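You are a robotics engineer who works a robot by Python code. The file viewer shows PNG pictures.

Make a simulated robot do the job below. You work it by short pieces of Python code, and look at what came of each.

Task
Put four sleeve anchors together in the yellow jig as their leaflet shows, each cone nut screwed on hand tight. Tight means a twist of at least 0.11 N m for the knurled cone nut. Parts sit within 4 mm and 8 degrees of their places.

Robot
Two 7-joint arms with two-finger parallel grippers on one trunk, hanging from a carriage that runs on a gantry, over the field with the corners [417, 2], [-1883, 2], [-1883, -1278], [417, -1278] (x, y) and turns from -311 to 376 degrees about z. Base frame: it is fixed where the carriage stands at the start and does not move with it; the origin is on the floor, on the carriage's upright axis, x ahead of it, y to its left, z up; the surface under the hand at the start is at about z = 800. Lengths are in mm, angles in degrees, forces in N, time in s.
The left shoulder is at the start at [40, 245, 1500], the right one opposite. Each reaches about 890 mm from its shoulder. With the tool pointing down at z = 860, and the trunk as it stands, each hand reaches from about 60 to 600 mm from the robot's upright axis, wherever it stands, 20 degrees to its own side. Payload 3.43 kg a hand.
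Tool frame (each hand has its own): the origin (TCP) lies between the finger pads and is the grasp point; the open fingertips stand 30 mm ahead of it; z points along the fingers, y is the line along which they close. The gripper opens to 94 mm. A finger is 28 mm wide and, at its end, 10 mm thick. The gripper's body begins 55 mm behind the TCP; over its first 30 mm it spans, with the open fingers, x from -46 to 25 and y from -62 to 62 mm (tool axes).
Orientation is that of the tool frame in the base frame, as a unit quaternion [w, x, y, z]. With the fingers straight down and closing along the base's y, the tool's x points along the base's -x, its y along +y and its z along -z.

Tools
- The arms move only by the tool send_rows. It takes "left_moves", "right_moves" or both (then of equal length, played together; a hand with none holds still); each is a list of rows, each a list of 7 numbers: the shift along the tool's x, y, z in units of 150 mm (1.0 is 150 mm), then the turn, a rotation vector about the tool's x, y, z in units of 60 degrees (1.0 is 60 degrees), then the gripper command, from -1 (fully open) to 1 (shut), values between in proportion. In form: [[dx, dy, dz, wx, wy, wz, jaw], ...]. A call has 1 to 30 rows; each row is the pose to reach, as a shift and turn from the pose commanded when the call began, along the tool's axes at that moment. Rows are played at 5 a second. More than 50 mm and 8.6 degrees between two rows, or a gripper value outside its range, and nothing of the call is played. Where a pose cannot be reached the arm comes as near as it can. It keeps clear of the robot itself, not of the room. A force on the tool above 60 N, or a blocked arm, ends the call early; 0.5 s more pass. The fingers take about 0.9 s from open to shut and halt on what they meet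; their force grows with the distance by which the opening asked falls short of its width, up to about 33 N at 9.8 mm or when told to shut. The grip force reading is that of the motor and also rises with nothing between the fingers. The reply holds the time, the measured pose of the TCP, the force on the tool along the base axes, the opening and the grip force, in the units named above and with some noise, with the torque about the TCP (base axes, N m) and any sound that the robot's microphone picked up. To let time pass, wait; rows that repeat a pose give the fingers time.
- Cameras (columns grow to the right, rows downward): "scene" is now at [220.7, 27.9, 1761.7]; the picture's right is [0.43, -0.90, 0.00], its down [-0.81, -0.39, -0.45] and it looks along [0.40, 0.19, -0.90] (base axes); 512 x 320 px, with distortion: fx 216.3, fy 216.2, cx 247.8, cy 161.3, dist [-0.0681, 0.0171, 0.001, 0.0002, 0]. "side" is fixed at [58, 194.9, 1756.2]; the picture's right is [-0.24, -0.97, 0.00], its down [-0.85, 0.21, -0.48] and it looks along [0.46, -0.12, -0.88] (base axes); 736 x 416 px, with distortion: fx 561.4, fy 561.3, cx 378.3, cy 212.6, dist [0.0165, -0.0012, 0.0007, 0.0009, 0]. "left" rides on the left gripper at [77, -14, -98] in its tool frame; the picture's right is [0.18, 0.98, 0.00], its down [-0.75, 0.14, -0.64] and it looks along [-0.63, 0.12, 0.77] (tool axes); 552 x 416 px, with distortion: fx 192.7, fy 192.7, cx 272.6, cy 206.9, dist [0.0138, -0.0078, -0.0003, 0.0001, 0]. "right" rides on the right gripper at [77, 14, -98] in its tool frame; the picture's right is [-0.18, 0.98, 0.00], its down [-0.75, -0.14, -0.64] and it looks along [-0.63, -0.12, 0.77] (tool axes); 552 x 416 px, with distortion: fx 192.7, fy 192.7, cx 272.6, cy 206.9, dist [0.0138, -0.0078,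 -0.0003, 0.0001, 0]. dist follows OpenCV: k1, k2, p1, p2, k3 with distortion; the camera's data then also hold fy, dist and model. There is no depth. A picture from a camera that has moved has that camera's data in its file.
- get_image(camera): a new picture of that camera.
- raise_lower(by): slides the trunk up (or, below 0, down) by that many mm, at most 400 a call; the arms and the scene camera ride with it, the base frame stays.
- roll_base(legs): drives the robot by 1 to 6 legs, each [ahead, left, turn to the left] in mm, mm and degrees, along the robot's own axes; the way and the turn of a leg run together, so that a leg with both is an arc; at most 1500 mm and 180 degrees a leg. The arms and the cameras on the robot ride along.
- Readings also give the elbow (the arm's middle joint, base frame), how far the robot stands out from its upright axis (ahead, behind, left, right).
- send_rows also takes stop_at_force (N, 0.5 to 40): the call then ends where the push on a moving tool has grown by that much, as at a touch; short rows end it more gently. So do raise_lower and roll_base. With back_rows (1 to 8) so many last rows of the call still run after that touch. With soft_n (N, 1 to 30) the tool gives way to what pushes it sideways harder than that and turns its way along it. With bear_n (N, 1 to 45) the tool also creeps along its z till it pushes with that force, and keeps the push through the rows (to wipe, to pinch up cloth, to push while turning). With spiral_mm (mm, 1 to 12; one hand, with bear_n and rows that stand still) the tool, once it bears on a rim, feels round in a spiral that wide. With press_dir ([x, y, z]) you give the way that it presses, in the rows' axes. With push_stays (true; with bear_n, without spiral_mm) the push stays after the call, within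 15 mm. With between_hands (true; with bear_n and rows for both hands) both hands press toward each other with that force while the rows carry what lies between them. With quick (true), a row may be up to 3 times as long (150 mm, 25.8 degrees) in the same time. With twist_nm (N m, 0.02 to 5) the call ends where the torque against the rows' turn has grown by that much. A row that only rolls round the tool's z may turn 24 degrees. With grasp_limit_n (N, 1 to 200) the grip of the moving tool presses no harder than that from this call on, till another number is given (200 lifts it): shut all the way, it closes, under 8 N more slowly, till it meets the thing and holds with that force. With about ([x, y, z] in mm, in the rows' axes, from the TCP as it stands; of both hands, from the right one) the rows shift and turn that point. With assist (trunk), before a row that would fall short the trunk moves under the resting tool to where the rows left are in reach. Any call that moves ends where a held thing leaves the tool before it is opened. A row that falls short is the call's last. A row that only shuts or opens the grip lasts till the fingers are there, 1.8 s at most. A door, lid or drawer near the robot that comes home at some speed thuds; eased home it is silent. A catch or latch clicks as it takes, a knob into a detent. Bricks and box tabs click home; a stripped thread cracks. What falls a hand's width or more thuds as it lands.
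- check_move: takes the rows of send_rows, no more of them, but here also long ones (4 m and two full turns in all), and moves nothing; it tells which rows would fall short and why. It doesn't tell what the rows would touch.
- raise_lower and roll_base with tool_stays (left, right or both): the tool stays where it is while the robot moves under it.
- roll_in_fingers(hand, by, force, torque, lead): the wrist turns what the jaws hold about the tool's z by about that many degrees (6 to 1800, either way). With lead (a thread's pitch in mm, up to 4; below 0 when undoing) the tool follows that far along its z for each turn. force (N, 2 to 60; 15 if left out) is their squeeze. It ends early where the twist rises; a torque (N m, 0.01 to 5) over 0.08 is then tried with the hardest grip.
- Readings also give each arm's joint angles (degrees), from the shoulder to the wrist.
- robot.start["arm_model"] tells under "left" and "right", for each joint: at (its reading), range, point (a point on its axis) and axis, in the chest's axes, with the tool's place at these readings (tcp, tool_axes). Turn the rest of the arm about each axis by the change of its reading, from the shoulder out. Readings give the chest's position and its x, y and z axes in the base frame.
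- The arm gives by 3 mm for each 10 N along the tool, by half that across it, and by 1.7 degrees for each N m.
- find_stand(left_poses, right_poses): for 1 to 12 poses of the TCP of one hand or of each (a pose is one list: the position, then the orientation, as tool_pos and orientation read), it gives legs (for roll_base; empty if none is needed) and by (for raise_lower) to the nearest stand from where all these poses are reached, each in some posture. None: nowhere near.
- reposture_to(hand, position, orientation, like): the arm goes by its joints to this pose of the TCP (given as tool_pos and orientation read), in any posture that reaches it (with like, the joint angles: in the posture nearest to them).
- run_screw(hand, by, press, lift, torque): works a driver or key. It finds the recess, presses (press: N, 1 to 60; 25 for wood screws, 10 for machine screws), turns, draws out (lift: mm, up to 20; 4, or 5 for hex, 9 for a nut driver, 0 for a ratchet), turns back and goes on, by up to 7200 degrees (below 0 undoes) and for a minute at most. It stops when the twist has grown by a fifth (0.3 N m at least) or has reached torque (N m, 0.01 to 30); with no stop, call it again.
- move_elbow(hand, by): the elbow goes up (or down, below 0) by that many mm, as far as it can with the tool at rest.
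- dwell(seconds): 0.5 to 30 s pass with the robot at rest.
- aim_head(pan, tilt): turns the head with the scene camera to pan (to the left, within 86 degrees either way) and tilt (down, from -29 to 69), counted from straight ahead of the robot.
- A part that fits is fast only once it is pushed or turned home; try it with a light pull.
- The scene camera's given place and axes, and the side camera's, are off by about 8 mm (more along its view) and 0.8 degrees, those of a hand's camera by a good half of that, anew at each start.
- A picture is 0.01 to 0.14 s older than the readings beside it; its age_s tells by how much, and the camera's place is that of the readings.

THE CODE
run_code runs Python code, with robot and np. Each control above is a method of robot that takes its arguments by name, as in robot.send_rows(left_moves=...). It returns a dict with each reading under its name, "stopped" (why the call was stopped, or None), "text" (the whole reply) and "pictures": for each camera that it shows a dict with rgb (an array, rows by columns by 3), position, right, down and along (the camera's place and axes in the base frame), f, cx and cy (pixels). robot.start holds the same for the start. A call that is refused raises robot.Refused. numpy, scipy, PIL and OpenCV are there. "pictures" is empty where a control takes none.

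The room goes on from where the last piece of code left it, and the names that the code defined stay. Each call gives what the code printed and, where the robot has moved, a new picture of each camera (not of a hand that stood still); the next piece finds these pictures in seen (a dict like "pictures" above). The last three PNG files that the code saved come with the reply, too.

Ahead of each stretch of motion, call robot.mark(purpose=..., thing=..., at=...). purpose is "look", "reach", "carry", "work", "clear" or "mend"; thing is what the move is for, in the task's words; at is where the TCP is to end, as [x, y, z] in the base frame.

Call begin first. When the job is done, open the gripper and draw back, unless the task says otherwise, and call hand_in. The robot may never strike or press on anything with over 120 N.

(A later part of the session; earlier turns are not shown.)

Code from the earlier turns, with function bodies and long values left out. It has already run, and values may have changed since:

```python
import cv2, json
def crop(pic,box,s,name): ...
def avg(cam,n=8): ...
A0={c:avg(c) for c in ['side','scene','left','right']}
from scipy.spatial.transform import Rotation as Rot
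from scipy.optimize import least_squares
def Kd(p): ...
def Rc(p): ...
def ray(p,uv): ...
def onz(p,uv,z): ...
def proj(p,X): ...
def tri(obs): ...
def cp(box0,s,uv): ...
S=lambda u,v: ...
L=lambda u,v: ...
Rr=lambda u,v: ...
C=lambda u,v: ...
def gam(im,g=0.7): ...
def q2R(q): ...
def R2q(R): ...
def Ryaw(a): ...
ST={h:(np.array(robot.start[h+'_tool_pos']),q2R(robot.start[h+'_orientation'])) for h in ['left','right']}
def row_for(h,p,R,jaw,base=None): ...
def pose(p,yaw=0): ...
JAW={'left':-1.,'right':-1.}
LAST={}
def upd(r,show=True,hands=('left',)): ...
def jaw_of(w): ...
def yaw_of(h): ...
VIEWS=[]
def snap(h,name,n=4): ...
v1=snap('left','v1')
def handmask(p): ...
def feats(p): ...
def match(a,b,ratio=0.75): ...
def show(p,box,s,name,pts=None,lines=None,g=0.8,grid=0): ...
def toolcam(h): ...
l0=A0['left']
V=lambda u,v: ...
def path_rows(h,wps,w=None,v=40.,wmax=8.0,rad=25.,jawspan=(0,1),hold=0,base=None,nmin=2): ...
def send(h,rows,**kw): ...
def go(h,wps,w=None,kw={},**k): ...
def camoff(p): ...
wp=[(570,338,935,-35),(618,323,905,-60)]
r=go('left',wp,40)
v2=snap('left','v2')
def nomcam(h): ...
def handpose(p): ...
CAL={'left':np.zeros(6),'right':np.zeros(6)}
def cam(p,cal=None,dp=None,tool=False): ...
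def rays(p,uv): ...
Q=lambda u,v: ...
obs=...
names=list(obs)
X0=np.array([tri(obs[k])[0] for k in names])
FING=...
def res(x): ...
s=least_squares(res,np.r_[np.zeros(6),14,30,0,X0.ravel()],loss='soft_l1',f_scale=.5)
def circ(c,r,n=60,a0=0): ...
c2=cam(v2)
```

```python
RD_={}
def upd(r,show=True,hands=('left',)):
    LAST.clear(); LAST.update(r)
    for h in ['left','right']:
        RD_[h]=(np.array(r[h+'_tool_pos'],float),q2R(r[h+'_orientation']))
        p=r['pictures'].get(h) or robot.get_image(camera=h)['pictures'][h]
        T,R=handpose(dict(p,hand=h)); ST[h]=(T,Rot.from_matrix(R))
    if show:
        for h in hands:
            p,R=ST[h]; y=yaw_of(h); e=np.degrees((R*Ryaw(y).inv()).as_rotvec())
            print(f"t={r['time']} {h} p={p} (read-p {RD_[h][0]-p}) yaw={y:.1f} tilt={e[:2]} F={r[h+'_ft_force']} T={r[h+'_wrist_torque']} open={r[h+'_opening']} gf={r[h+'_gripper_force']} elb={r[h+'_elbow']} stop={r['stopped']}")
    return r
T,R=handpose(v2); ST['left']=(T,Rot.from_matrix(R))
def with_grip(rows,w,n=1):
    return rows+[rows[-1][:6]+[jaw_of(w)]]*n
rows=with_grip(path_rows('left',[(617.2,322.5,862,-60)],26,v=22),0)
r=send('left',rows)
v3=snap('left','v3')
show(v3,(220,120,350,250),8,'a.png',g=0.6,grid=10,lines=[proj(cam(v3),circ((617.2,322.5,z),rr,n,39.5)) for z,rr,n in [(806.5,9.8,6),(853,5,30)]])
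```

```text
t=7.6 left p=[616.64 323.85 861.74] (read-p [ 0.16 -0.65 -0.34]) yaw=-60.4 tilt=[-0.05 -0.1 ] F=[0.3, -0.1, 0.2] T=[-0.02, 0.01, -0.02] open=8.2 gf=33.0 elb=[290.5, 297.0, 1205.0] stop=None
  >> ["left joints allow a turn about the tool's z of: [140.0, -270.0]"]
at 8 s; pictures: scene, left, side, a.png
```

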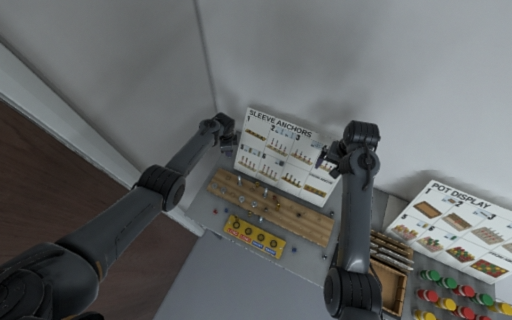

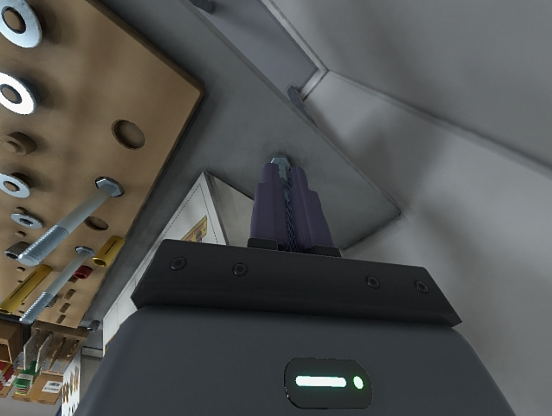

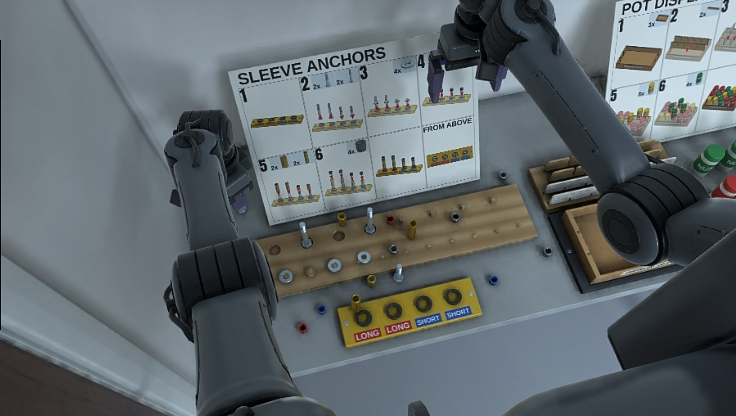

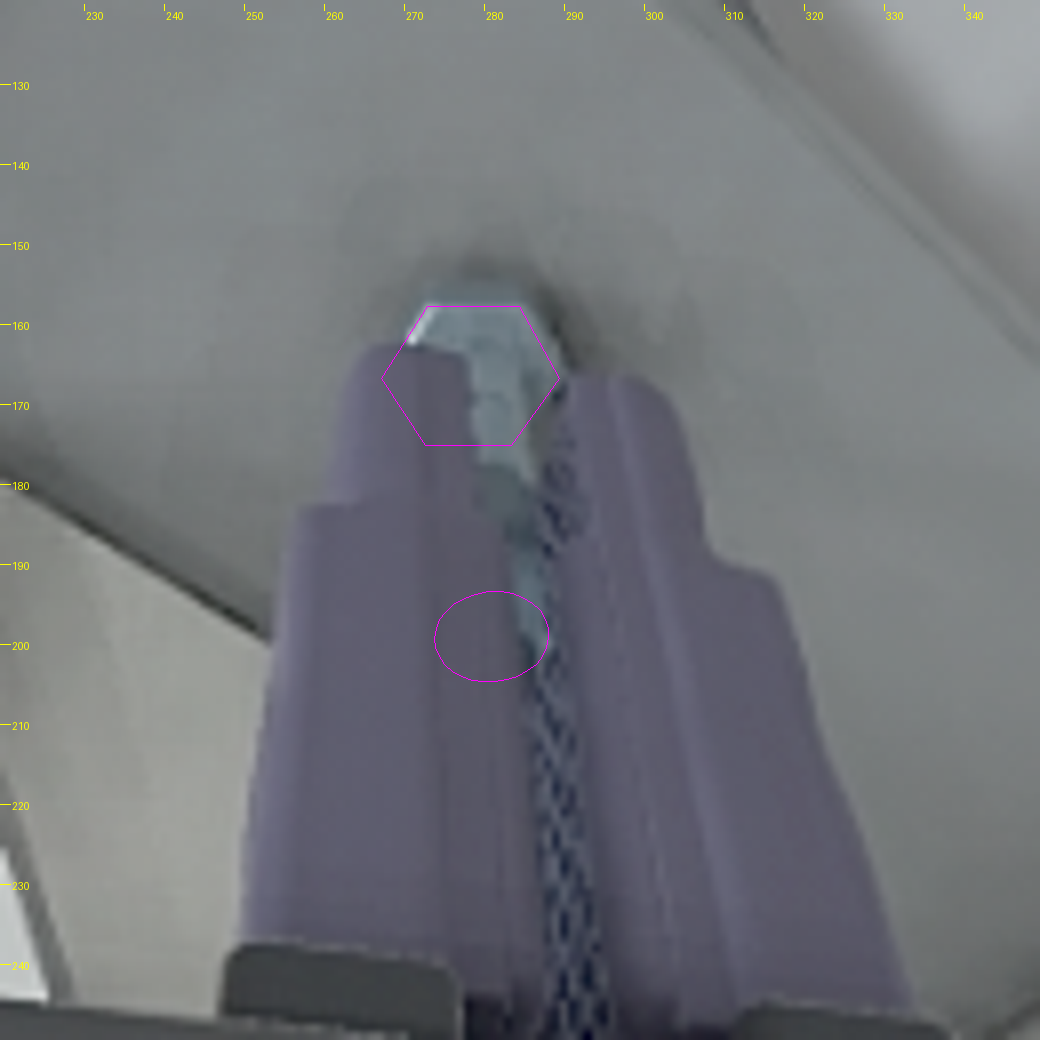

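```python
def rel(h,P):  # world point -> tool frame
    return ST[h][1].inv().apply(np.array(P)-ST[h][0])
held=dict(bot=rel('left',(617.2,322.5,801)),hexa=(39.5-yaw_of('left'))%60); print(held)
robot.mark(purpose='carry',thing='short bolt',at=[358,39,868])
wp=[(612,322,965,-58),(450,130,970,-15),(375,42,940,0)]
rows=path_rows('left',wp,rad=60); print(len(rows),robot.check_move(left_moves=rows)['text'])
r=send('left',rows)
v4=snap('left','v4')
crop(v4,(0,0,552,260),2.7,'a.png')
```

```text
{'bot': array([-1.35, -0.25, 60.75]), 'hexa': 39.89591538770537}
14 every row is in reach
t=10.7 left p=[576.39 281.69 964.05] (read-p [-0.39 -1.39  0.75]) yaw=-49.0 tilt=[ 0.08 -0.39] F=[1.2, -0.2, -0.6] T=[-0.02, 0.02, -0.04] open=8.3 gf=33.2 elb=[318.1, 387.4, 1283.6] stop=stopped in row 7 (left hand): the arm was blocked; the commanded pose is now the measured one
  >> ["left joints allow a turn about the tool's z of: [270.0, -120.0]", 'the left forearm leant on something, up to 30 N', 'stops so far: 1', 'stopped in row 7 (left hand): the arm was blocked; the commanded pose is now the measured one']
at 11 s; pictures: scene, left, side, a.png
```

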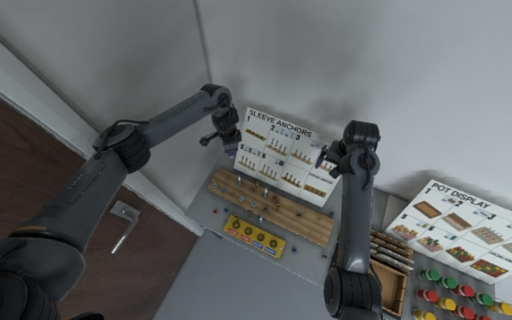

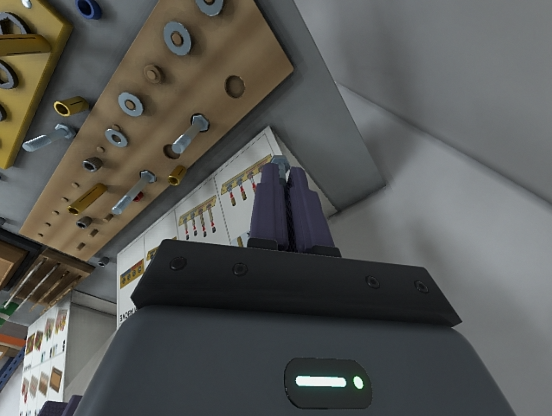

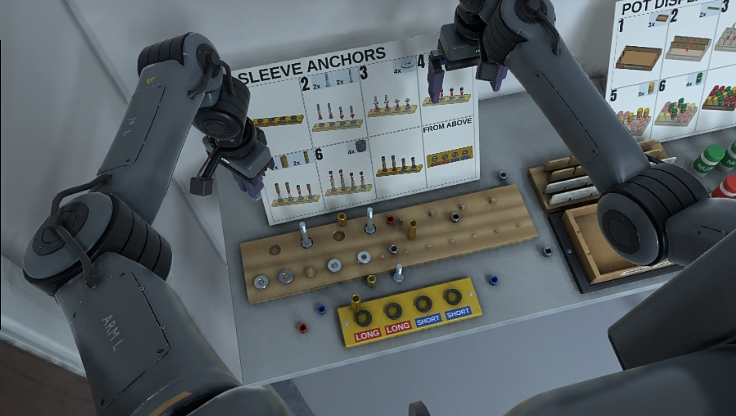

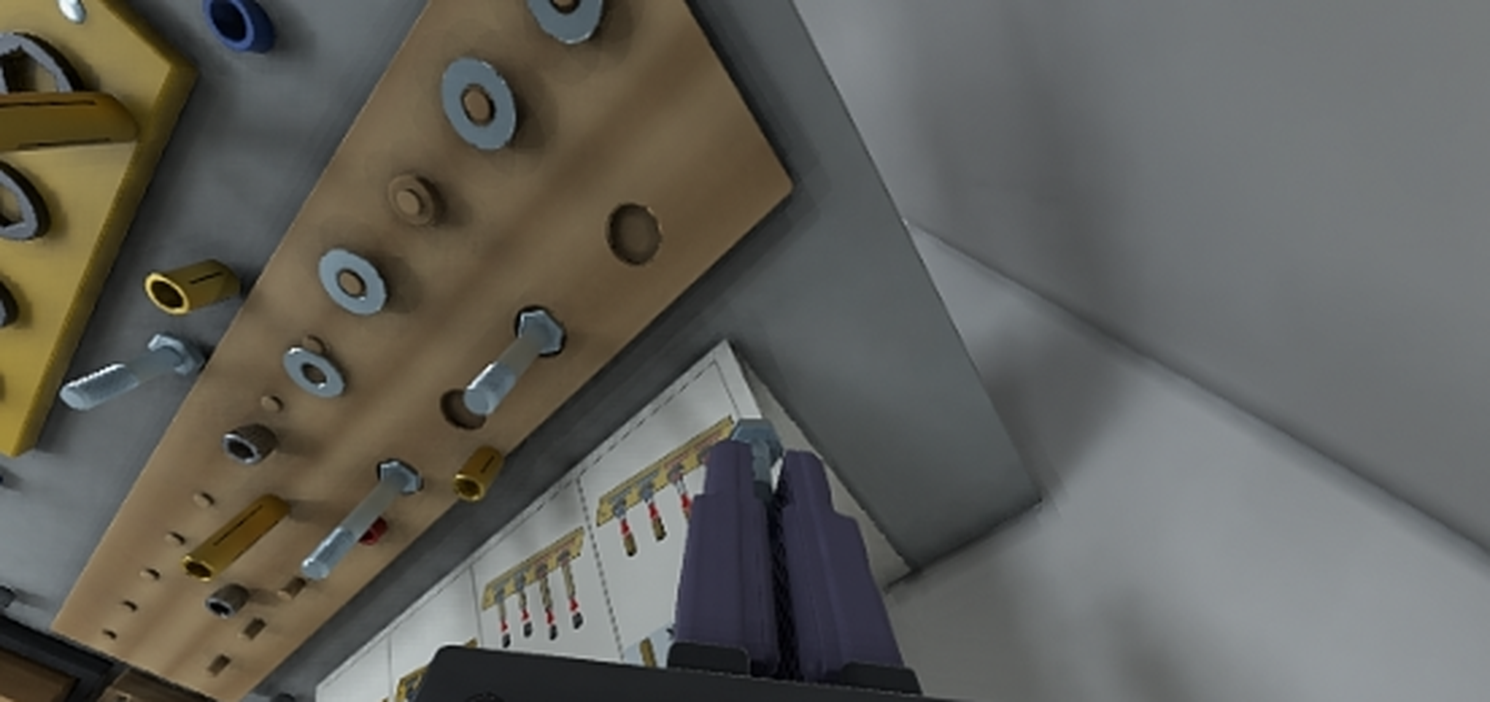

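```python
print(LAST['text'])
AM=robot.start['arm_model']
def fk(h,q,chest):
    m=AM[h]; pts=np.array(m['point'],float); ax=np.array(m['axis'],float); ax/=np.linalg.norm(ax,axis=1)[:,None]
    R=np.eye(3); t=np.zeros(3); out=[]
    for i in range(7):
        out.append(R@pts[i]+t+chest)
        Ri=Rot.from_rotvec(ax[i]*np.radians(q[i]-m['at'][i])).as_matrix(); t=R@(pts[i]-Ri@pts[i])+t; R=R@Ri
    return R@np.array(m['tcp'])+t+chest,R@np.array(m['tool_axes']).T,np.array(out)
ch=np.array(LAST['chest position']); q=LAST['left_joint angles']
print(fk('left',q,ch))
def swivel(h,P,yaw,ch,q0,q2s=(-15,-5,5,15,25,35,45,60)):
    out=[]
    for q2 in q2s:
        def f(x):
            q=np.r_[x[0],q2,x[1:]]; p,R,_=fk(h,q,ch); return np.r_[p-P,200*(Rot.from_matrix(R)*Ryaw(yaw).inv()).as_rotvec()]
        s=least_squares(f,np.r_[q0[0],q0[2:]]); q=np.r_[s.x[0],q2,s.x[1:]]
        if s.cost<1: print('   ',np.round(q,0),'elbow',np.round(fk(h,q,ch)[2][3],0))
q0=np.array([17,4,12,81,0,-98,-12.])
for P,y in [((576,282,964),-49),((450,130,970),-15),((375,42,940),0),((358,39,868),0),((358,147,950),0),((369,252,835),0),((452,305,850),0)]:
    print(P,y); swivel('left',np.array(P),y,ch,q0)
```

```text
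time: 10.7
left_tool_pos: [576.0, 280.3, 964.8]
left_orientation: [0.003, 0.415, 0.91, 0.001]
left_ft_force: [1.2, -0.2, -0.6]
left_wrist_torque: [-0.02, 0.02, -0.04]
left_opening: 8.3
left_gripper_force: 33.2
left_joint angles: [60.9, 29.5, -68.1, 53.9, -79.2, -23.9, 58.1]
left_elbow: [318.1, 387.4, 1283.6]
right_tool_pos: [619.0, -94.7, 1058.3]
right_orientation: [0.0, 0.0, 1.0, 0.0]
right_ft_force: [0.0, 0.4, -0.2]
right_wrist_torque: [-0.02, 0.02, 0.01]
right_opening: 94.1
right_gripper_force: 0.1
right_joint angles: [39.2, -9.5, -11.1, 64.5, -1.0, -104.7, 15.5]
right_elbow: [275.5, -185.6, 1188.3]
left joints allow a turn about the tool's z of: [270.0, -120.0]
the left forearm leant on something, up to 30 N
trunk travel left (down, up): [-579.0, 202.0]
robot x, y, heading: [-0.2, 1.8, -0.1]
stands out: [667.0, 94.0, 465.0, 312.0]
chest position: [-0.0, -1.6, 1427.3]
chest axes: [[1.0, 0.0001, -0.0001], [-0.0001, 1.0, 0.0], [0.0001, 0.0, 1.0]]
head pan, tilt: [25.5, 63.5]
stops so far: 1
stopped in row 7 (left hand): the arm was blocked; the commanded pose is now the measured one
(array([576.2 , 280.78, 966.13]), array([[-0.66,  0.76,  0.01],
       [ 0.76,  0.66,  0.  ],
       [-0.  ,  0.  , -1.  ]]), array([[  40.  ,  171.6 , 1427.3 ],
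       [  40.  ,  244.6 , 1427.3 ],
       [ 117.26,  294.63, 1384.31],
       [ 315.8 ,  386.17, 1287.15],
       [ 583.94,  310.87, 1227.66],
       [ 575.02,  280.72, 1156.12],
       [ 575.37,  280.73, 1101.12]]))
(576, 282, 964) -49
(450, 130, 970) -15
    [   8.  -15.    6.   95.  -54. -110.   33.] elbow [ 119.  160. 1107.]
    [   6.   -5.  -10.   99.  -15. -106.   10.] elbow [ 104.  210. 1095.]
    [  10.    5.  -29.   97.   34. -107.  -20.] elbow [ 128.  259. 1099.]
    [  28.   15.  -56.   88.   87. -121.  -50.] elbow [ 210.  307. 1139.]
(375, 42, 940) 0
    [  -0.  -15.   -8.   96.  -63. -107.   71.] elbow [  69.  153. 1101.]
    [  -2.   -5.  -22.  101.  -26. -102.   47.] elbow [  60.  203. 1090.]
    [   6.    5.  -44.  100.   37. -103.    8.] elbow [  98.  252. 1092.]
(358, 39, 868) 0
    [  16.  -15.   -8.   60. -134. -107.  146.] elbow [ 159.  153. 1122.]
    [  3.  -5. -43.  84.  72. -89. -29.] elbow [  83.  194. 1094.]
(358, 147, 950) 0
    [  -8.  -15.    5.  110.  -55. -107.   46.] elbow [  25.  160. 1098.]
    [ -10.   -5.   -7.  112.  -26. -104.   31.] elbow [  11.  211. 1090.]
    [  -8.    5.  -20.  113.    8. -103.   13.] elbow [  19.  264. 1088.]
    [  -0.   15.  -37.  111.   47. -106.   -8.] elbow [  62.  314. 1095.]
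    [  18.   25.  -63.  105.   89. -118.  -26.] elbow [ 154.  362. 1129.]
(369, 252, 835) 0
    [  18.  -15.   49.   64. -134. -123.   93.] elbow [ 162.  180. 1116.]
    [ -6.  -5.  -3.  91.  49. -83. -46.] elbow [  36.  213. 1089.]
    [  17.    5.  -21.   59.  149. -110. -131.] elbow [ 164.  263. 1111.]
    [  17.   15.  -45.   64.  134. -122.  -97.] elbow [ 158.  311. 1115.]
    [  32.   25.  -86.   62.  139. -148.  -70.] elbow [ 212.  359. 1157.]
(452, 305, 850) 0
    [ 20. -15.  23.  70.  74. -68. -91.] elbow [ 181.  169. 1127.]
    [ 11.  -5.   6.  76.  56. -83. -60.] elbow [ 134.  218. 1101.]
    [  7.   5.  12.  78. -42. -85.  30.] elbow [ 111.  281. 1097.]
    [  40.   15.  -83.   24.  137. -169.  -89.] elbow [ 259.  302. 1174.]
at 11 s; pictures: none, as the robot has not moved
```

```python
print('pot leaflet TL',tri([(A0['side'],(1231/2,2/2)),(A0['scene'],(1250/3,562/3))]))
print('pot leaflet BL',onz(A0['scene'],(1125/3,700/3),805))
for P,y in [((511,213,965),0),((358,39,868),0),((358,147,950),0),((369,252,835),0),((452,305,850),0),((564,-183,835),0),((400,-210,835),0)]:
    print(P,y); swivel('left',np.array(P),y,np.array([180,-231,1557.]),np.array([0,4,0,70,0,-65,0.]),q2s=(-10,0,10,20))
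```

```text
pot leaflet TL (array([ 664.02, -358.08, 1124.41]), [10.6, 10.6])
pot leaflet BL [ 573.6  -415.76  805.  ]
(511, 213, 965) 0
    [  12.  -10.   41.   82.   71.  -74. -110.] elbow [ 312.  -23. 1232.]
    [ -5.   0.  38.  89. -34. -84.  -4.] elbow [ 214.   34. 1217.]
    [ -5.  10.  34.  83. -66. -78.  32.] elbow [ 219.   91. 1225.]
    [ -6.  20.  23.  81. -74. -68.  50.] elbow [ 216.  143. 1242.]
(358, 39, 868) 0
    [-33. -10.  11.  95.   4. -61. -19.] elbow [  66.  -38. 1258.]
    [-34.   0.   5.  95.  -5. -61.   1.] elbow [  57.   18. 1258.]
    [-33.  10.  -2.  95. -14. -60.  20.] elbow [  62.   73. 1261.]
    [-31.  20. -11.  95. -21. -58.  38.] elbow [  80.  126. 1267.]
(358, 147, 950) 0
    [-29. -10.  37. 107. -39. -74.   1.] elbow [  76.  -25. 1251.]
    [-32.   0.  31. 106. -53. -70.  24.] elbow [  63.   31. 1256.]
    [-34.  10.  24. 105. -57. -65.  39.] elbow [  56.   87. 1268.]
    [-36.  20.  16. 105. -57. -59.  51.] elbow [  58.  139. 1285.]
(369, 252, 835) 0
    [ -2. -10.  61.  73.   6. -63. -67.] elbow [ 222.  -17. 1218.]
    [-14.   0.  45.  72. -20. -60. -27.] elbow [ 160.   37. 1223.]
    [-19.  10.  33.  70. -33. -54.  -2.] elbow [ 137.   91. 1236.]
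    [-22.  20.  20.  69. -38. -47.  17.] elbow [ 130.  141. 1254.]
(452, 305, 850) 0
    [  9.   0.  59.  59.  18. -63. -75.] elbow [ 292.   42. 1225.]
    [ -3.  10.  43.  59. -20. -63. -25.] elbow [ 229.   95. 1226.]
    [ -6.  20.  29.  56. -37. -54.   2.] elbow [ 215.  145. 1243.]
(564, -183, 835) 0
    [  9. -10. -23.  48.  11. -59.  15.] elbow [ 298.  -56. 1233.]
    [ 16.   0. -41.  47. -20. -57.  57.] elbow [ 336.   -6. 1238.]
(400, -210, 835) 0
    [-16. -10. -30.  69.  30. -56.   2.] elbow [ 155.  -59. 1231.]
    [-11.   0. -42.  71.  16. -61.  28.] elbow [ 177.   -6. 1220.]
    [  0.  10. -58.  71. -12. -62.  69.] elbow [ 237.   48. 1219.]
at 11 s; pictures: none, as the robot has not moved
```

```python
robot.mark(purpose='mend',thing='short bolt (stand clear of the wall)',at=[576,52,964])
r=upd(robot.roll_base(legs=[[0,-230,0]]),hands=('left','right')); print(r['robot x, y, heading'],r['chest position'],r['left_joint angles'])
assert r['stopped'] is None
v5=snap('left','v5')
r=upd(robot.raise_lower(by=130,tool_stays='both'),hands=('left','right')); print(r['text'])
```

```text
t=12.3 left p=[577.5   48.24 963.05] (read-p [-0.2   0.06  1.55]) yaw=-49.3 tilt=[-0.02 -0.41] F=[-0.4, 0.6, -1.3] T=[0.03, 0.0, 0.02] open=8.3 gf=33.0 elb=[319.7, 155.7, 1285.2] stop=None
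t=12.3 right p=[ 618.01 -326.2  1058.81] (read-p [ 1.09 -1.9  -0.51]) yaw=-0.2 tilt=[-0.09  0.08] F=[0.0, -0.6, -0.5] T=[0.03, 0.0, -0.03] open=94.1 gf=0.0 elb=[274.2, -413.0, 1185.2] stop=None
[-1.5, -229.0, -0.1] [-0.3, -231.8, 1426.6] [60.9, 29.3, -68.1, 53.6, -79.0, -23.9, 58.0]
t=16.4 left p=[577.51  51.17 964.08] (read-p [0.09 0.43 0.62]) yaw=-49.3 tilt=[-0.12 -0.36] F=[0.0, -0.4, 0.0] T=[0.02, -0.04, 0.0] open=8.3 gf=33.2 elb=[331.8, 39.7, 1380.5] stop=None
t=16.4 right p=[ 619.07 -324.74 1057.95] (read-p [ 0.83 -0.46 -0.05]) yaw=-0.2 tilt=[-0.03  0.05] F=[-0.6, -0.1, 0.1] T=[0.0, 0.01, 0.0] open=94.1 gf=0.0 elb=[275.6, -413.8, 1317.1] stop=None
time: 16.4
left_tool_pos: [577.6, 51.6, 964.7]
left_orientation: [0.004, 0.417, 0.909, 0.003]
left_ft_force: [0.0, -0.4, 0.0]
left_wrist_torque: [0.02, -0.04, 0.0]
left_opening: 8.3
left_gripper_force: 33.2
left_joint angles: [57.0, 8.9, -67.6, 8.2, -58.0, -18.3, 28.2]
left_elbow: [331.8, 39.7, 1380.5]
right_tool_pos: [619.9, -325.2, 1057.9]
right_orientation: [0.0, 0.002, 1.0, -0.001]
right_ft_force: [-0.6, -0.1, 0.1]
right_wrist_torque: [0.0, 0.01, 0.0]
right_opening: 94.1
right_gripper_force: 0.0
right_joint angles: [39.5, -9.4, -11.4, 43.7, -1.4, -84.1, 16.1]
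right_elbow: [275.6, -413.8, 1317.1]
trunk travel left (down, up): [-709.0, 72.0]
robot x, y, heading: [-1.6, -228.9, -0.1]
stands out: [668.0, 94.0, 364.0, 312.0]
chest position: [0.5, -228.8, 1553.5]
chest axes: [[1.0, -0.0034, 0.0], [0.0034, 1.0, -0.0001], [0.0, 0.0001, 1.0]]
head pan, tilt: [25.5, 63.5]
stops so far: 1
at 16 s; pictures: scene, right, left, side
```

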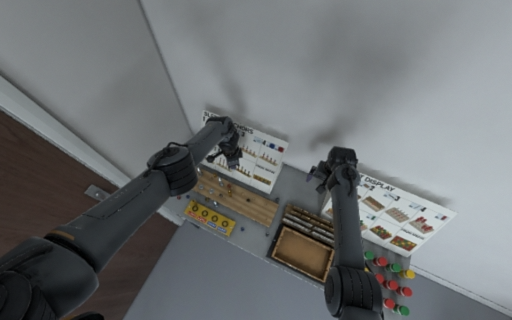

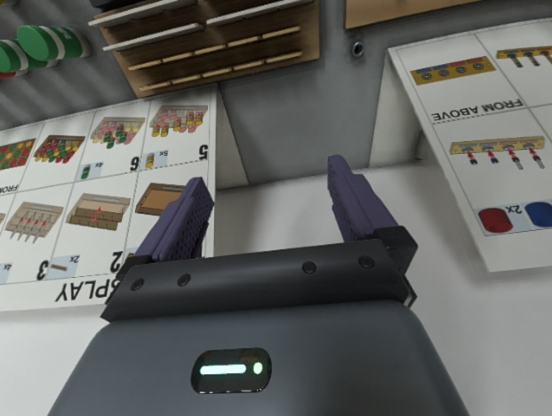

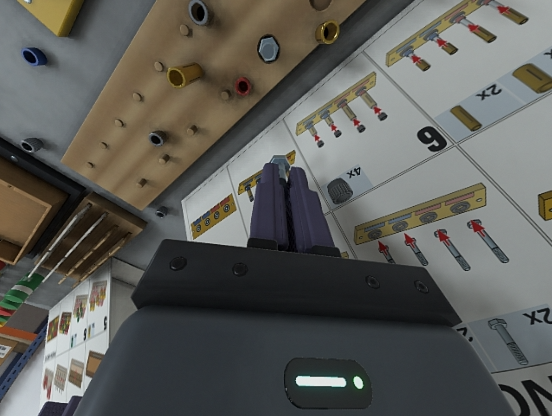

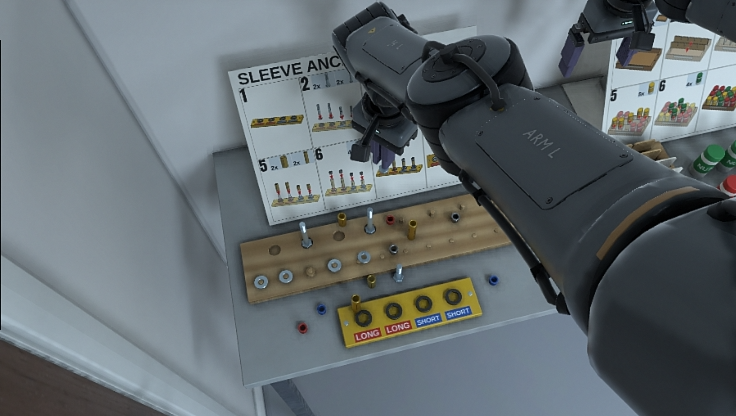

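```python
v6=snap('left','v6')
r=upd(robot.roll_base(legs=[[180,0,0]],tool_stays='both'),hands=('left','right')); print(r['robot x, y, heading'],r['chest position'],r['left_joint angles'],r['right_joint angles'],r['text'][-200:])
swivel('left',ST['left'][0],yaw_of('left'),np.array(r['chest position']),np.array([0,4,0,70,0,-65,0.]),q2s=(-10,0,10,20))
```

```text
t=21.7 left p=[574.79  52.2  962.89] (read-p [ 0.41 -0.9   1.51]) yaw=-49.2 tilt=[-0.05 -0.23] F=[-0.3, -0.2, -0.8] T=[-0.02, -0.01, 0.02] open=8.3 gf=33.1 elb=[393.2, 234.0, 1361.3] stop=None
t=21.7 right p=[ 614.94 -324.04 1058.15] (read-p [ 2.16 -1.26  1.75]) yaw=-0.3 tilt=[0.04 0.11] F=[0.0, -0.1, 0.4] T=[-0.03, 0.02, -0.01] open=94.1 gf=0.1 elb=[277.0, -453.3, 1221.9] stop=None
[176.0, -229.3, -0.2] [177.9, -230.0, 1556.7] [40.0, 45.2, -76.8, 83.9, -59.4, -29.9, 67.2] [5.6, -2.0, -21.0, 93.2, 0.5, -99.2, 20.6] ands out: [489.0, 94.0, 542.0, 307.0]
chest position: [177.9, -230.0, 1556.7]
chest axes: [[1.0, -0.0034, -0.0001], [0.0034, 1.0, 0.0], [0.0001, 0.0, 1.0]]
head pan, tilt: [25.5, 63.5]
stops so far: 1
    [   3.  -10.    7.   82.   63.  -78. -118.] elbow [ 269.  -39. 1225.]
    [ -5.   0.   7.  90.  -6. -85. -49.] elbow [ 220.   20. 1217.]
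    [  1.  10.   5.  83. -62. -79.   7.] elbow [ 255.   78. 1224.]
    [  6.  20.  -7.  80. -73. -68.  28.] elbow [ 280.  128. 1242.]
at 22 s; pictures: scene, side
```

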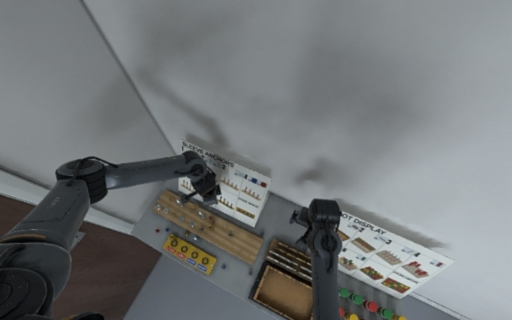

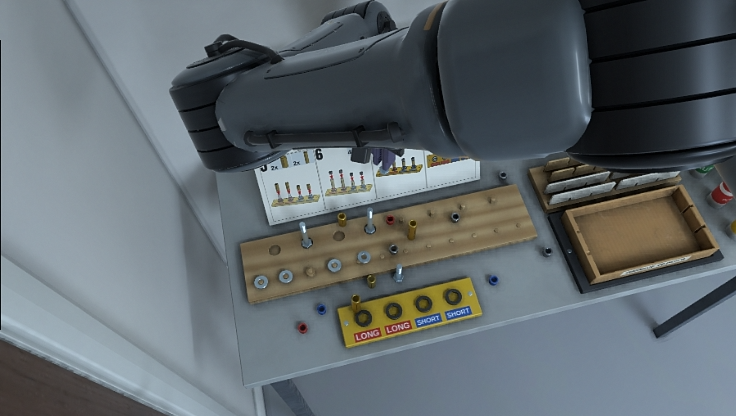

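```python
robot.mark(purpose='carry',thing='short bolt',at=[358,39,868])
wp=[(440,45,962,-12),(368,40,925,0)]
rows=path_rows('left',wp,rad=50); print(len(rows),robot.check_move(left_moves=rows)['text'])
r=send('left',rows); print(r['left_joint angles'],r['stands out'])
v7=snap('left','v7')
crop(v7,(60,0,552,260),3,'a.png')
```

```text
9 every row is in reach
t=23.9 left p=[368.6   36.21 924.59] (read-p [ 1.1  -0.31  0.21]) yaw=0.1 tilt=[ 0.07 -0.13] F=[0.0, -0.4, -0.8] T=[-0.04, 0.01, 0.01] open=8.3 gf=33.0 elb=[276.1, 281.4, 1348.6] stop=None
  >> ["left joints allow a turn about the tool's z of: [310.0, -190.0]", 'stops so far: 1']
[13.5, 56.0, -76.1, 105.6, -36.9, -46.1, 110.1] [489.0, 94.0, 586.0, 307.0]
at 24 s; pictures: scene, left, side, a.png
```

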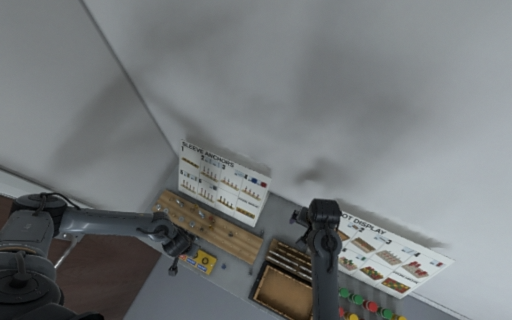

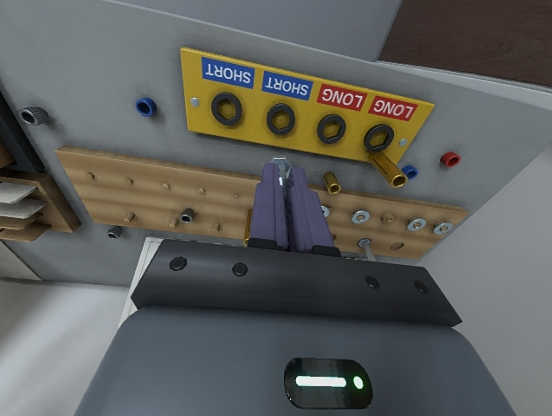

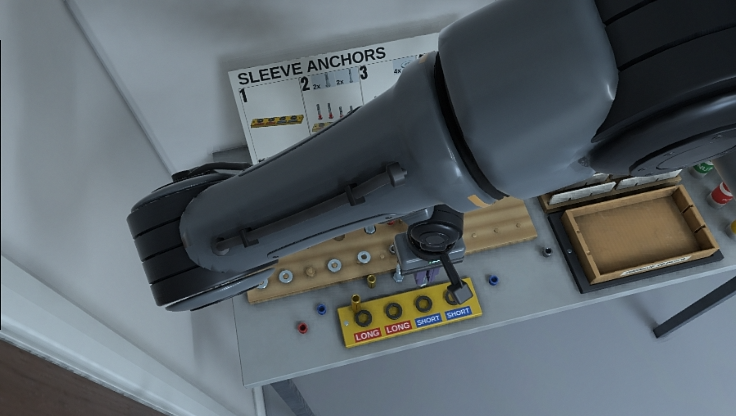

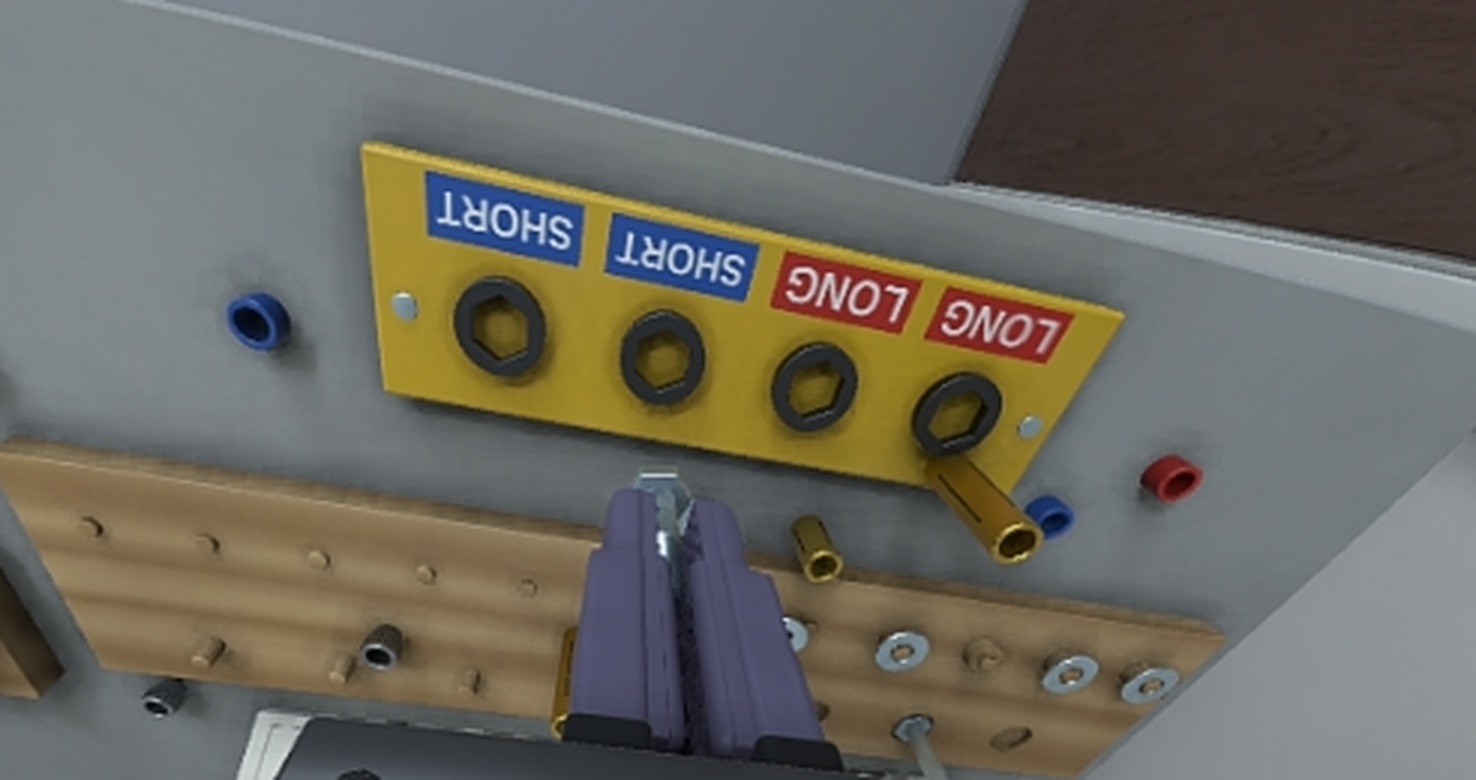

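```python
show(v6,(0,0,360,230),4,'a.png',g=0.8,grid=20)
show(v7,(170,70,430,200),6,'b.png',g=0.6,grid=10)
show(v6,(300,0,552,370),4,'c.png',g=0.8,grid=20)
```

```text
at 24 s; pictures: a.png, b.png, c.png
```

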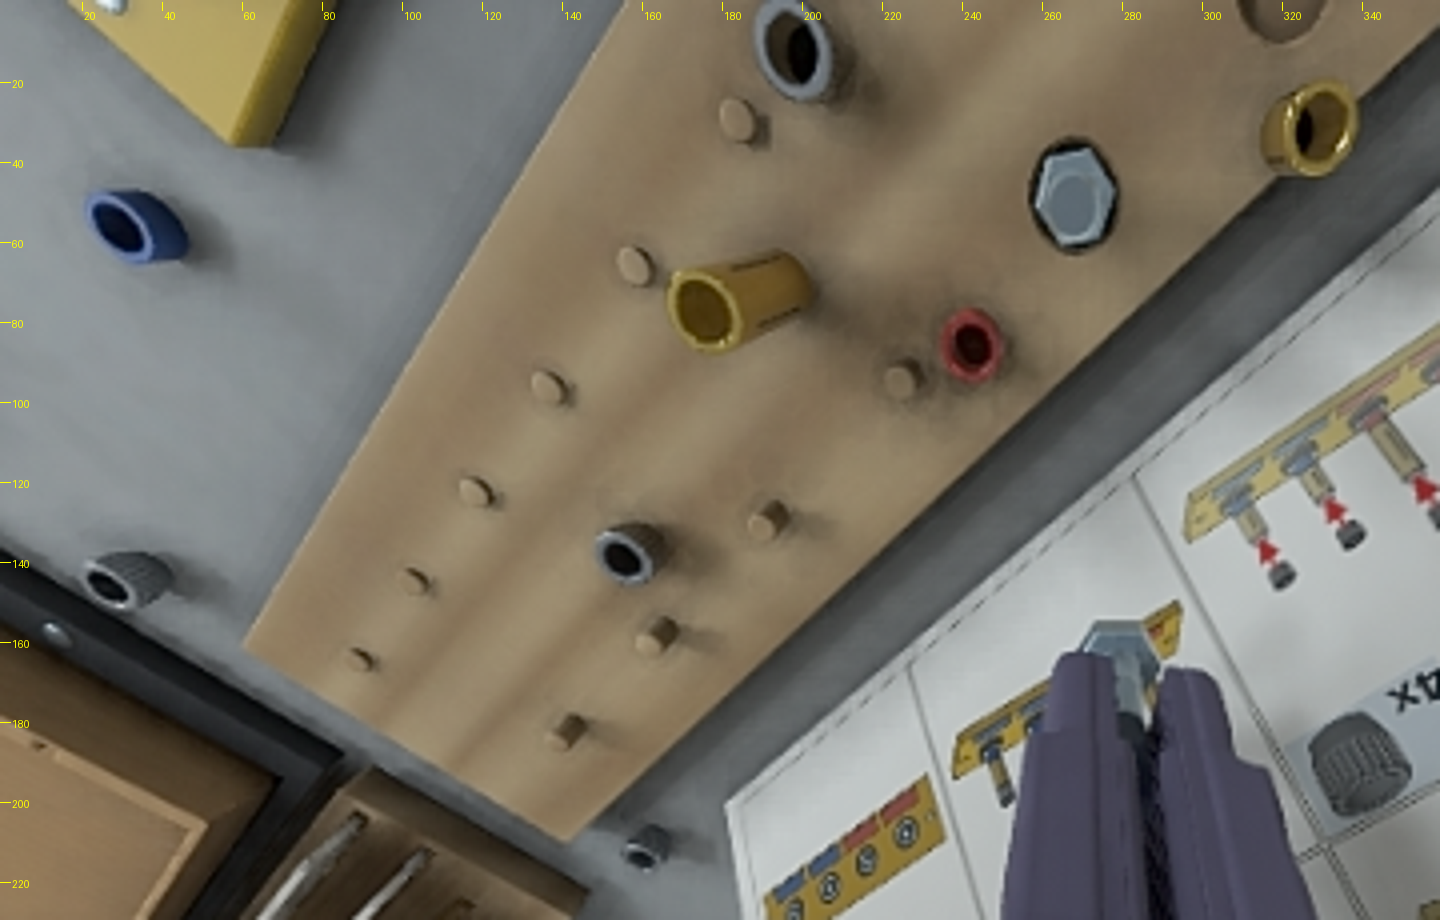

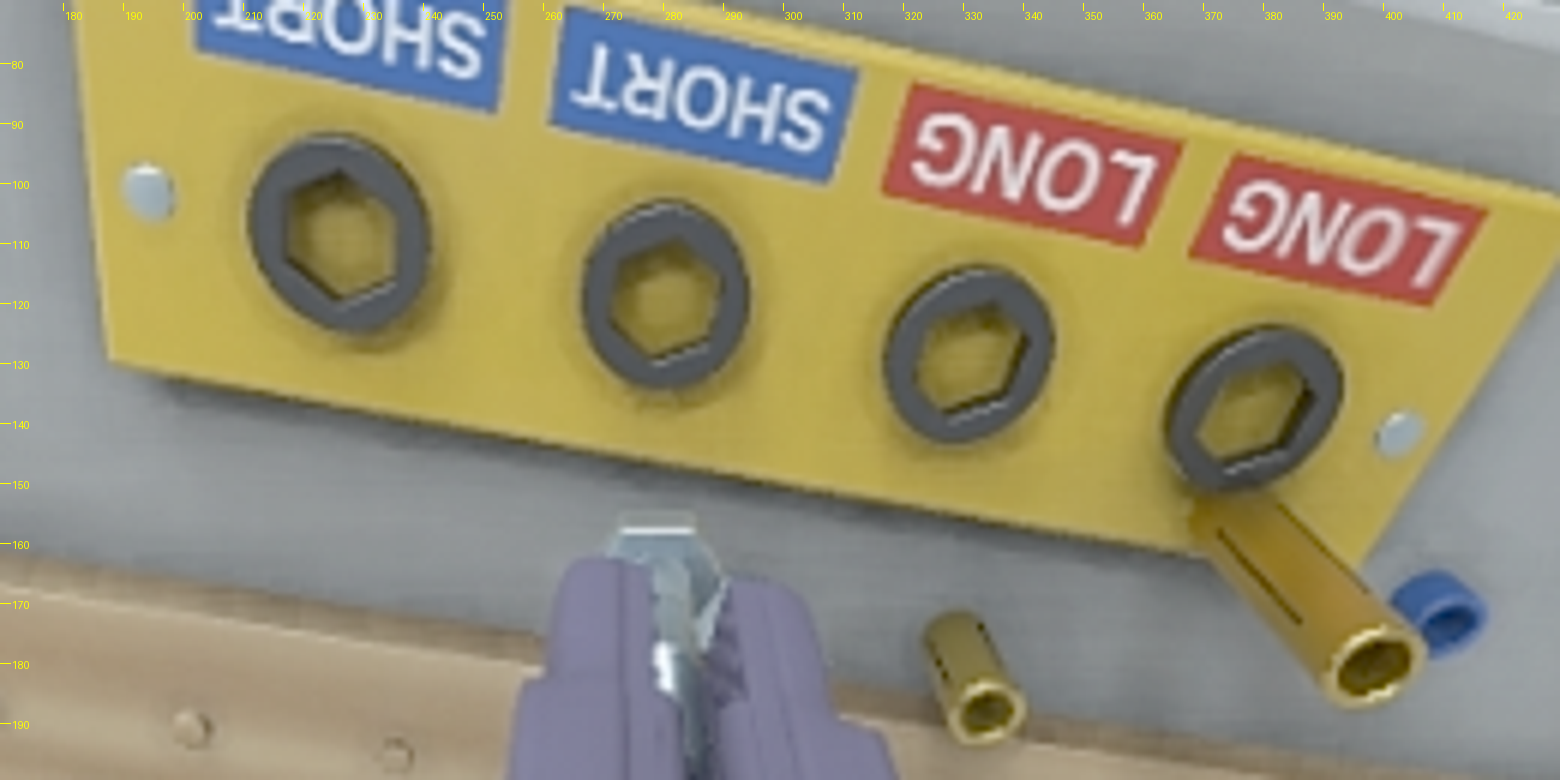

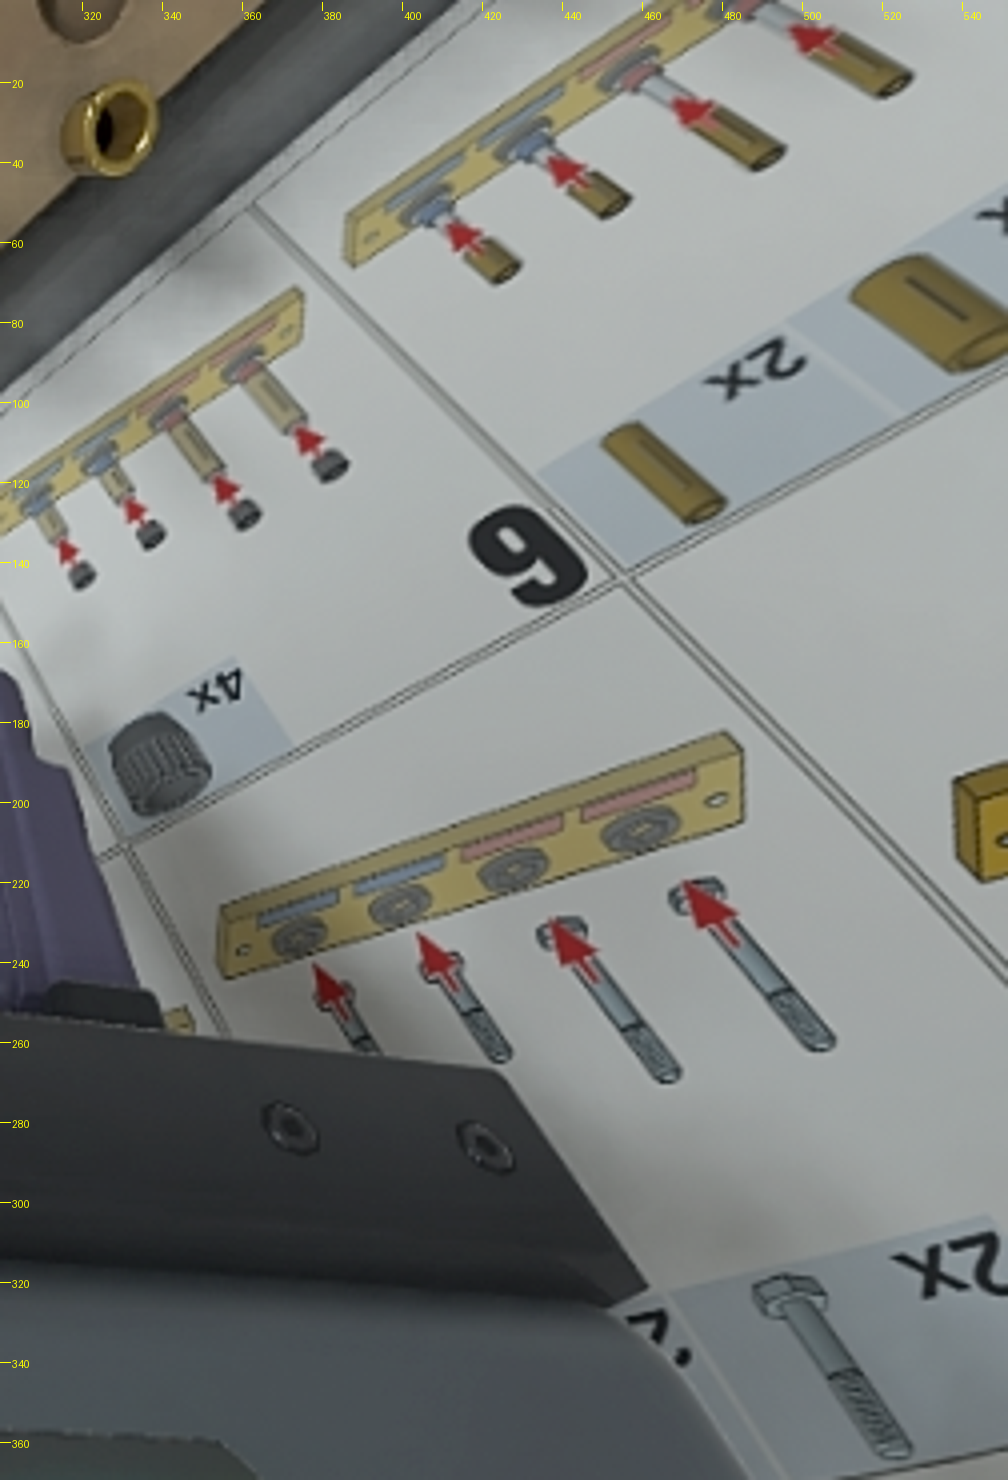

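```python
P7=lambda u,v:(v7,cp((60,0),3,(u,v))); P7b=lambda u,v:(v7,cp((170,70),6,(u,v))); P4=lambda u,v:(v4,cp((0,0),2.7,(u,v))); P6=lambda u,v:(v6,cp((0,0),4,(u,v)))
P2=lambda u,v:(v2,Q(u,v)); P1=lambda u,v:(v1,Q(u,v)); P0=lambda u,v:(l0,L(u,v)[1])
obs['w1'].append(P7(1149,685)); obs['w2']+=[P7(1070,674),P4(478,104)]; obs['w3']+=[P7(902,650),P4(351,282)]
obs['w4']=[P0(404,96),P2(149,479),P4(314,371)]
obs['well1']+=[P4(634,234),P7(1010,739)]; obs['FL'].append(P4(792,186)); obs['Atop'].append(P4(481,402)); obs['ss']+=[P4(470,487),P6(1317,126)]
obs['leafBL'].append(P4(725,340))
obs['Btop']=[P0(108,402),P2(156,681),P4(314,568),P6(1071,207)]
obs['ss2']=[P4(167,293),P7b(987,711)]
obs['sl2']=[P2(90,679),P4(198,567),P6(704,311)]
obs['nut1']=[P0(88,38),P2(111,556),P4(244,445),P6(794,49)]
obs['nut2']=[P4(221,604),P6(625,559),P7(379,655)]
obs['nut3']=[P6(642,853),P7(157,705)]
obs['nut4']=[P6(108,585),(v7,(28.8,115.2))]
obs['red2']=[P6(971,346),P2(252,611)]
obs['blue2']=[P6(119,228),P7(252,323)]
obs['blue1']=[P4(228,15),P7(1055,520)]
obs['jigBR']=[P6(233,146),P7b(110,360),P4(15,455)]
obs['boardFR']=[P6(565,841),P7(100,668),P2(222,762)]
obs['boardNR']=[P6(244,648),P4(52,627),P2(55,718)]
obs['p1']=[P6(634,266),P7(528,588),P4(201,499)]
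obs['p2']=[P6(547,386),P7(427,575),P4(173,538)]
obs['p3']=[P6(474,491),P7(318,561),P4(148,574)]
def BA(obs,views,sig_t=0.5,sig_r=0.1,verbose=True):
    names=list(obs); X0=np.array([tri([(cam(p),uv) for p,uv in obs[k]])[0] for k in names]); nv=len(views); idx={id(p):i for i,p in enumerate(views)}
    byv=[[(j,uv) for j,k in enumerate(names) for p,uv in obs[k] if p is v] for v in views]
    def res(x):
        c=x[:6]; f=x[6:9]; dp=x[9:9+6*nv].reshape(nv,6); X=x[9+6*nv:].reshape(-1,3)
        r=[c[:3]/4*.3,c[3:]/.45*.3,(f-[14,30,0])/[2,.5,1]*.3,(dp/([sig_t]*3+[sig_r]*3)).ravel()*.3]
        tcm=cam(v2,c,tool=True)
        for sy,sx,o,uv in FING['left']: r.append((proj(tcm,(sx*f[0],sy*(o/2+f[2]),f[1]))[0]-uv)*.7)
        for i,v in enumerate(views):
            if byv[i]: r.append((proj(cam(v,c,dp[i]),X[[j for j,_ in byv[i]]])-np.array([u for _,u in byv[i]])).ravel())
        return np.concatenate(r)
    s=least_squares(res,np.r_[CAL['left'],14,30,1,np.zeros(6*nv),X0.ravel()],loss='soft_l1',f_scale=.5)
    dp=s.x[9:9+6*nv].reshape(nv,6)
    if verbose:
        print('cal',s.x[:9],'rms',np.sqrt(np.mean(s.fun[21+6*nv:]**2)),'max',abs(s.fun[21+6*nv:]).max())
        for v,d in zip(views,dp): print(v['name'],d,' read-cam',v['tcp']-handpose(v)[0])
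    return s.x[:6],dp,dict(zip(names,s.x[9+6*nv:].reshape(-1,3)))
vs=[l0,v1,v2,v4,v6,v7]
c,dp,PT=BA(obs,vs,1.5,0.15)
for k,X in PT.items(): print(k,X)
```

```text
cal [ 0.01 -7.22  1.51 -0.55  0.39  0.13 13.75 29.98  0.99] rms 0.2609053836504574 max 0.8861978050310313
start_left [ 0.29 -0.1  -0.26  0.09 -0.01 -0.16]  read-cam [ 1.47 -0.94 -0.1 ]
v1 [-0.59  0.12  0.67 -0.02  0.07 -0.04]  read-cam [-1.81  0.12  0.56]
v2 [ 0.32  0.88  0.91 -0.07 -0.1  -0.05]  read-cam [-0.42 -0.23 -0.49]
v4 [-0.69 -0.05  0.09 -0.24  0.02  0.16]  read-cam [0. 0. 0.]
v6 [-0.5  -0.53 -0.62  0.16 -0.1   0.01]  read-cam [0. 0. 0.]
v7 [ 1.26 -0.29 -0.77 -0.03  0.17  0.03]  read-cam [0. 0. 0.]
w1 [451.89 304.45 820.21]
w2 [451.66 260.43 820.6 ]
w3 [451.75 172.12 820.64]
well1 [511.73 272.34 810.89]
well3 [511.55 151.67 810.59]
FL [540.25 332.43 808.69]
fartop [618.31 321.81 852.12]
Atop [512.36 212.82 887.69]
ss [535.28 139.5  840.43]
leafBL [569.59 273.61 801.5 ]
w4 [458.02 117.55 815.15]
Btop [512.34  91.49 887.  ]
ss2 [408.75 113.78 826.64]
sl2 [477.77  20.97 866.16]
nut1 [455.96  61.38 825.76]
nut2 [491.92 -67.55 825.43]
nut3 [ 563.42 -190.3   810.75]
nut4 [ 389.5  -214.6   810.78]
red2 [518.14  51.61 820.9 ]
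blue2 [ 362.46 -101.44  807.02]
blue1 [381.82 211.04 806.98]
jigBR [376.42 -59.92 807.58]
boardFR [ 539.85 -209.42  810.04]
boardNR [ 425.64 -207.9   810.41]
p1 [451.97  -4.57 813.05]
p2 [451.84 -47.71 813.62]
p3 [452.1  -91.94 813.8 ]
at 24 s; pictures: none, as the robot has not moved
```

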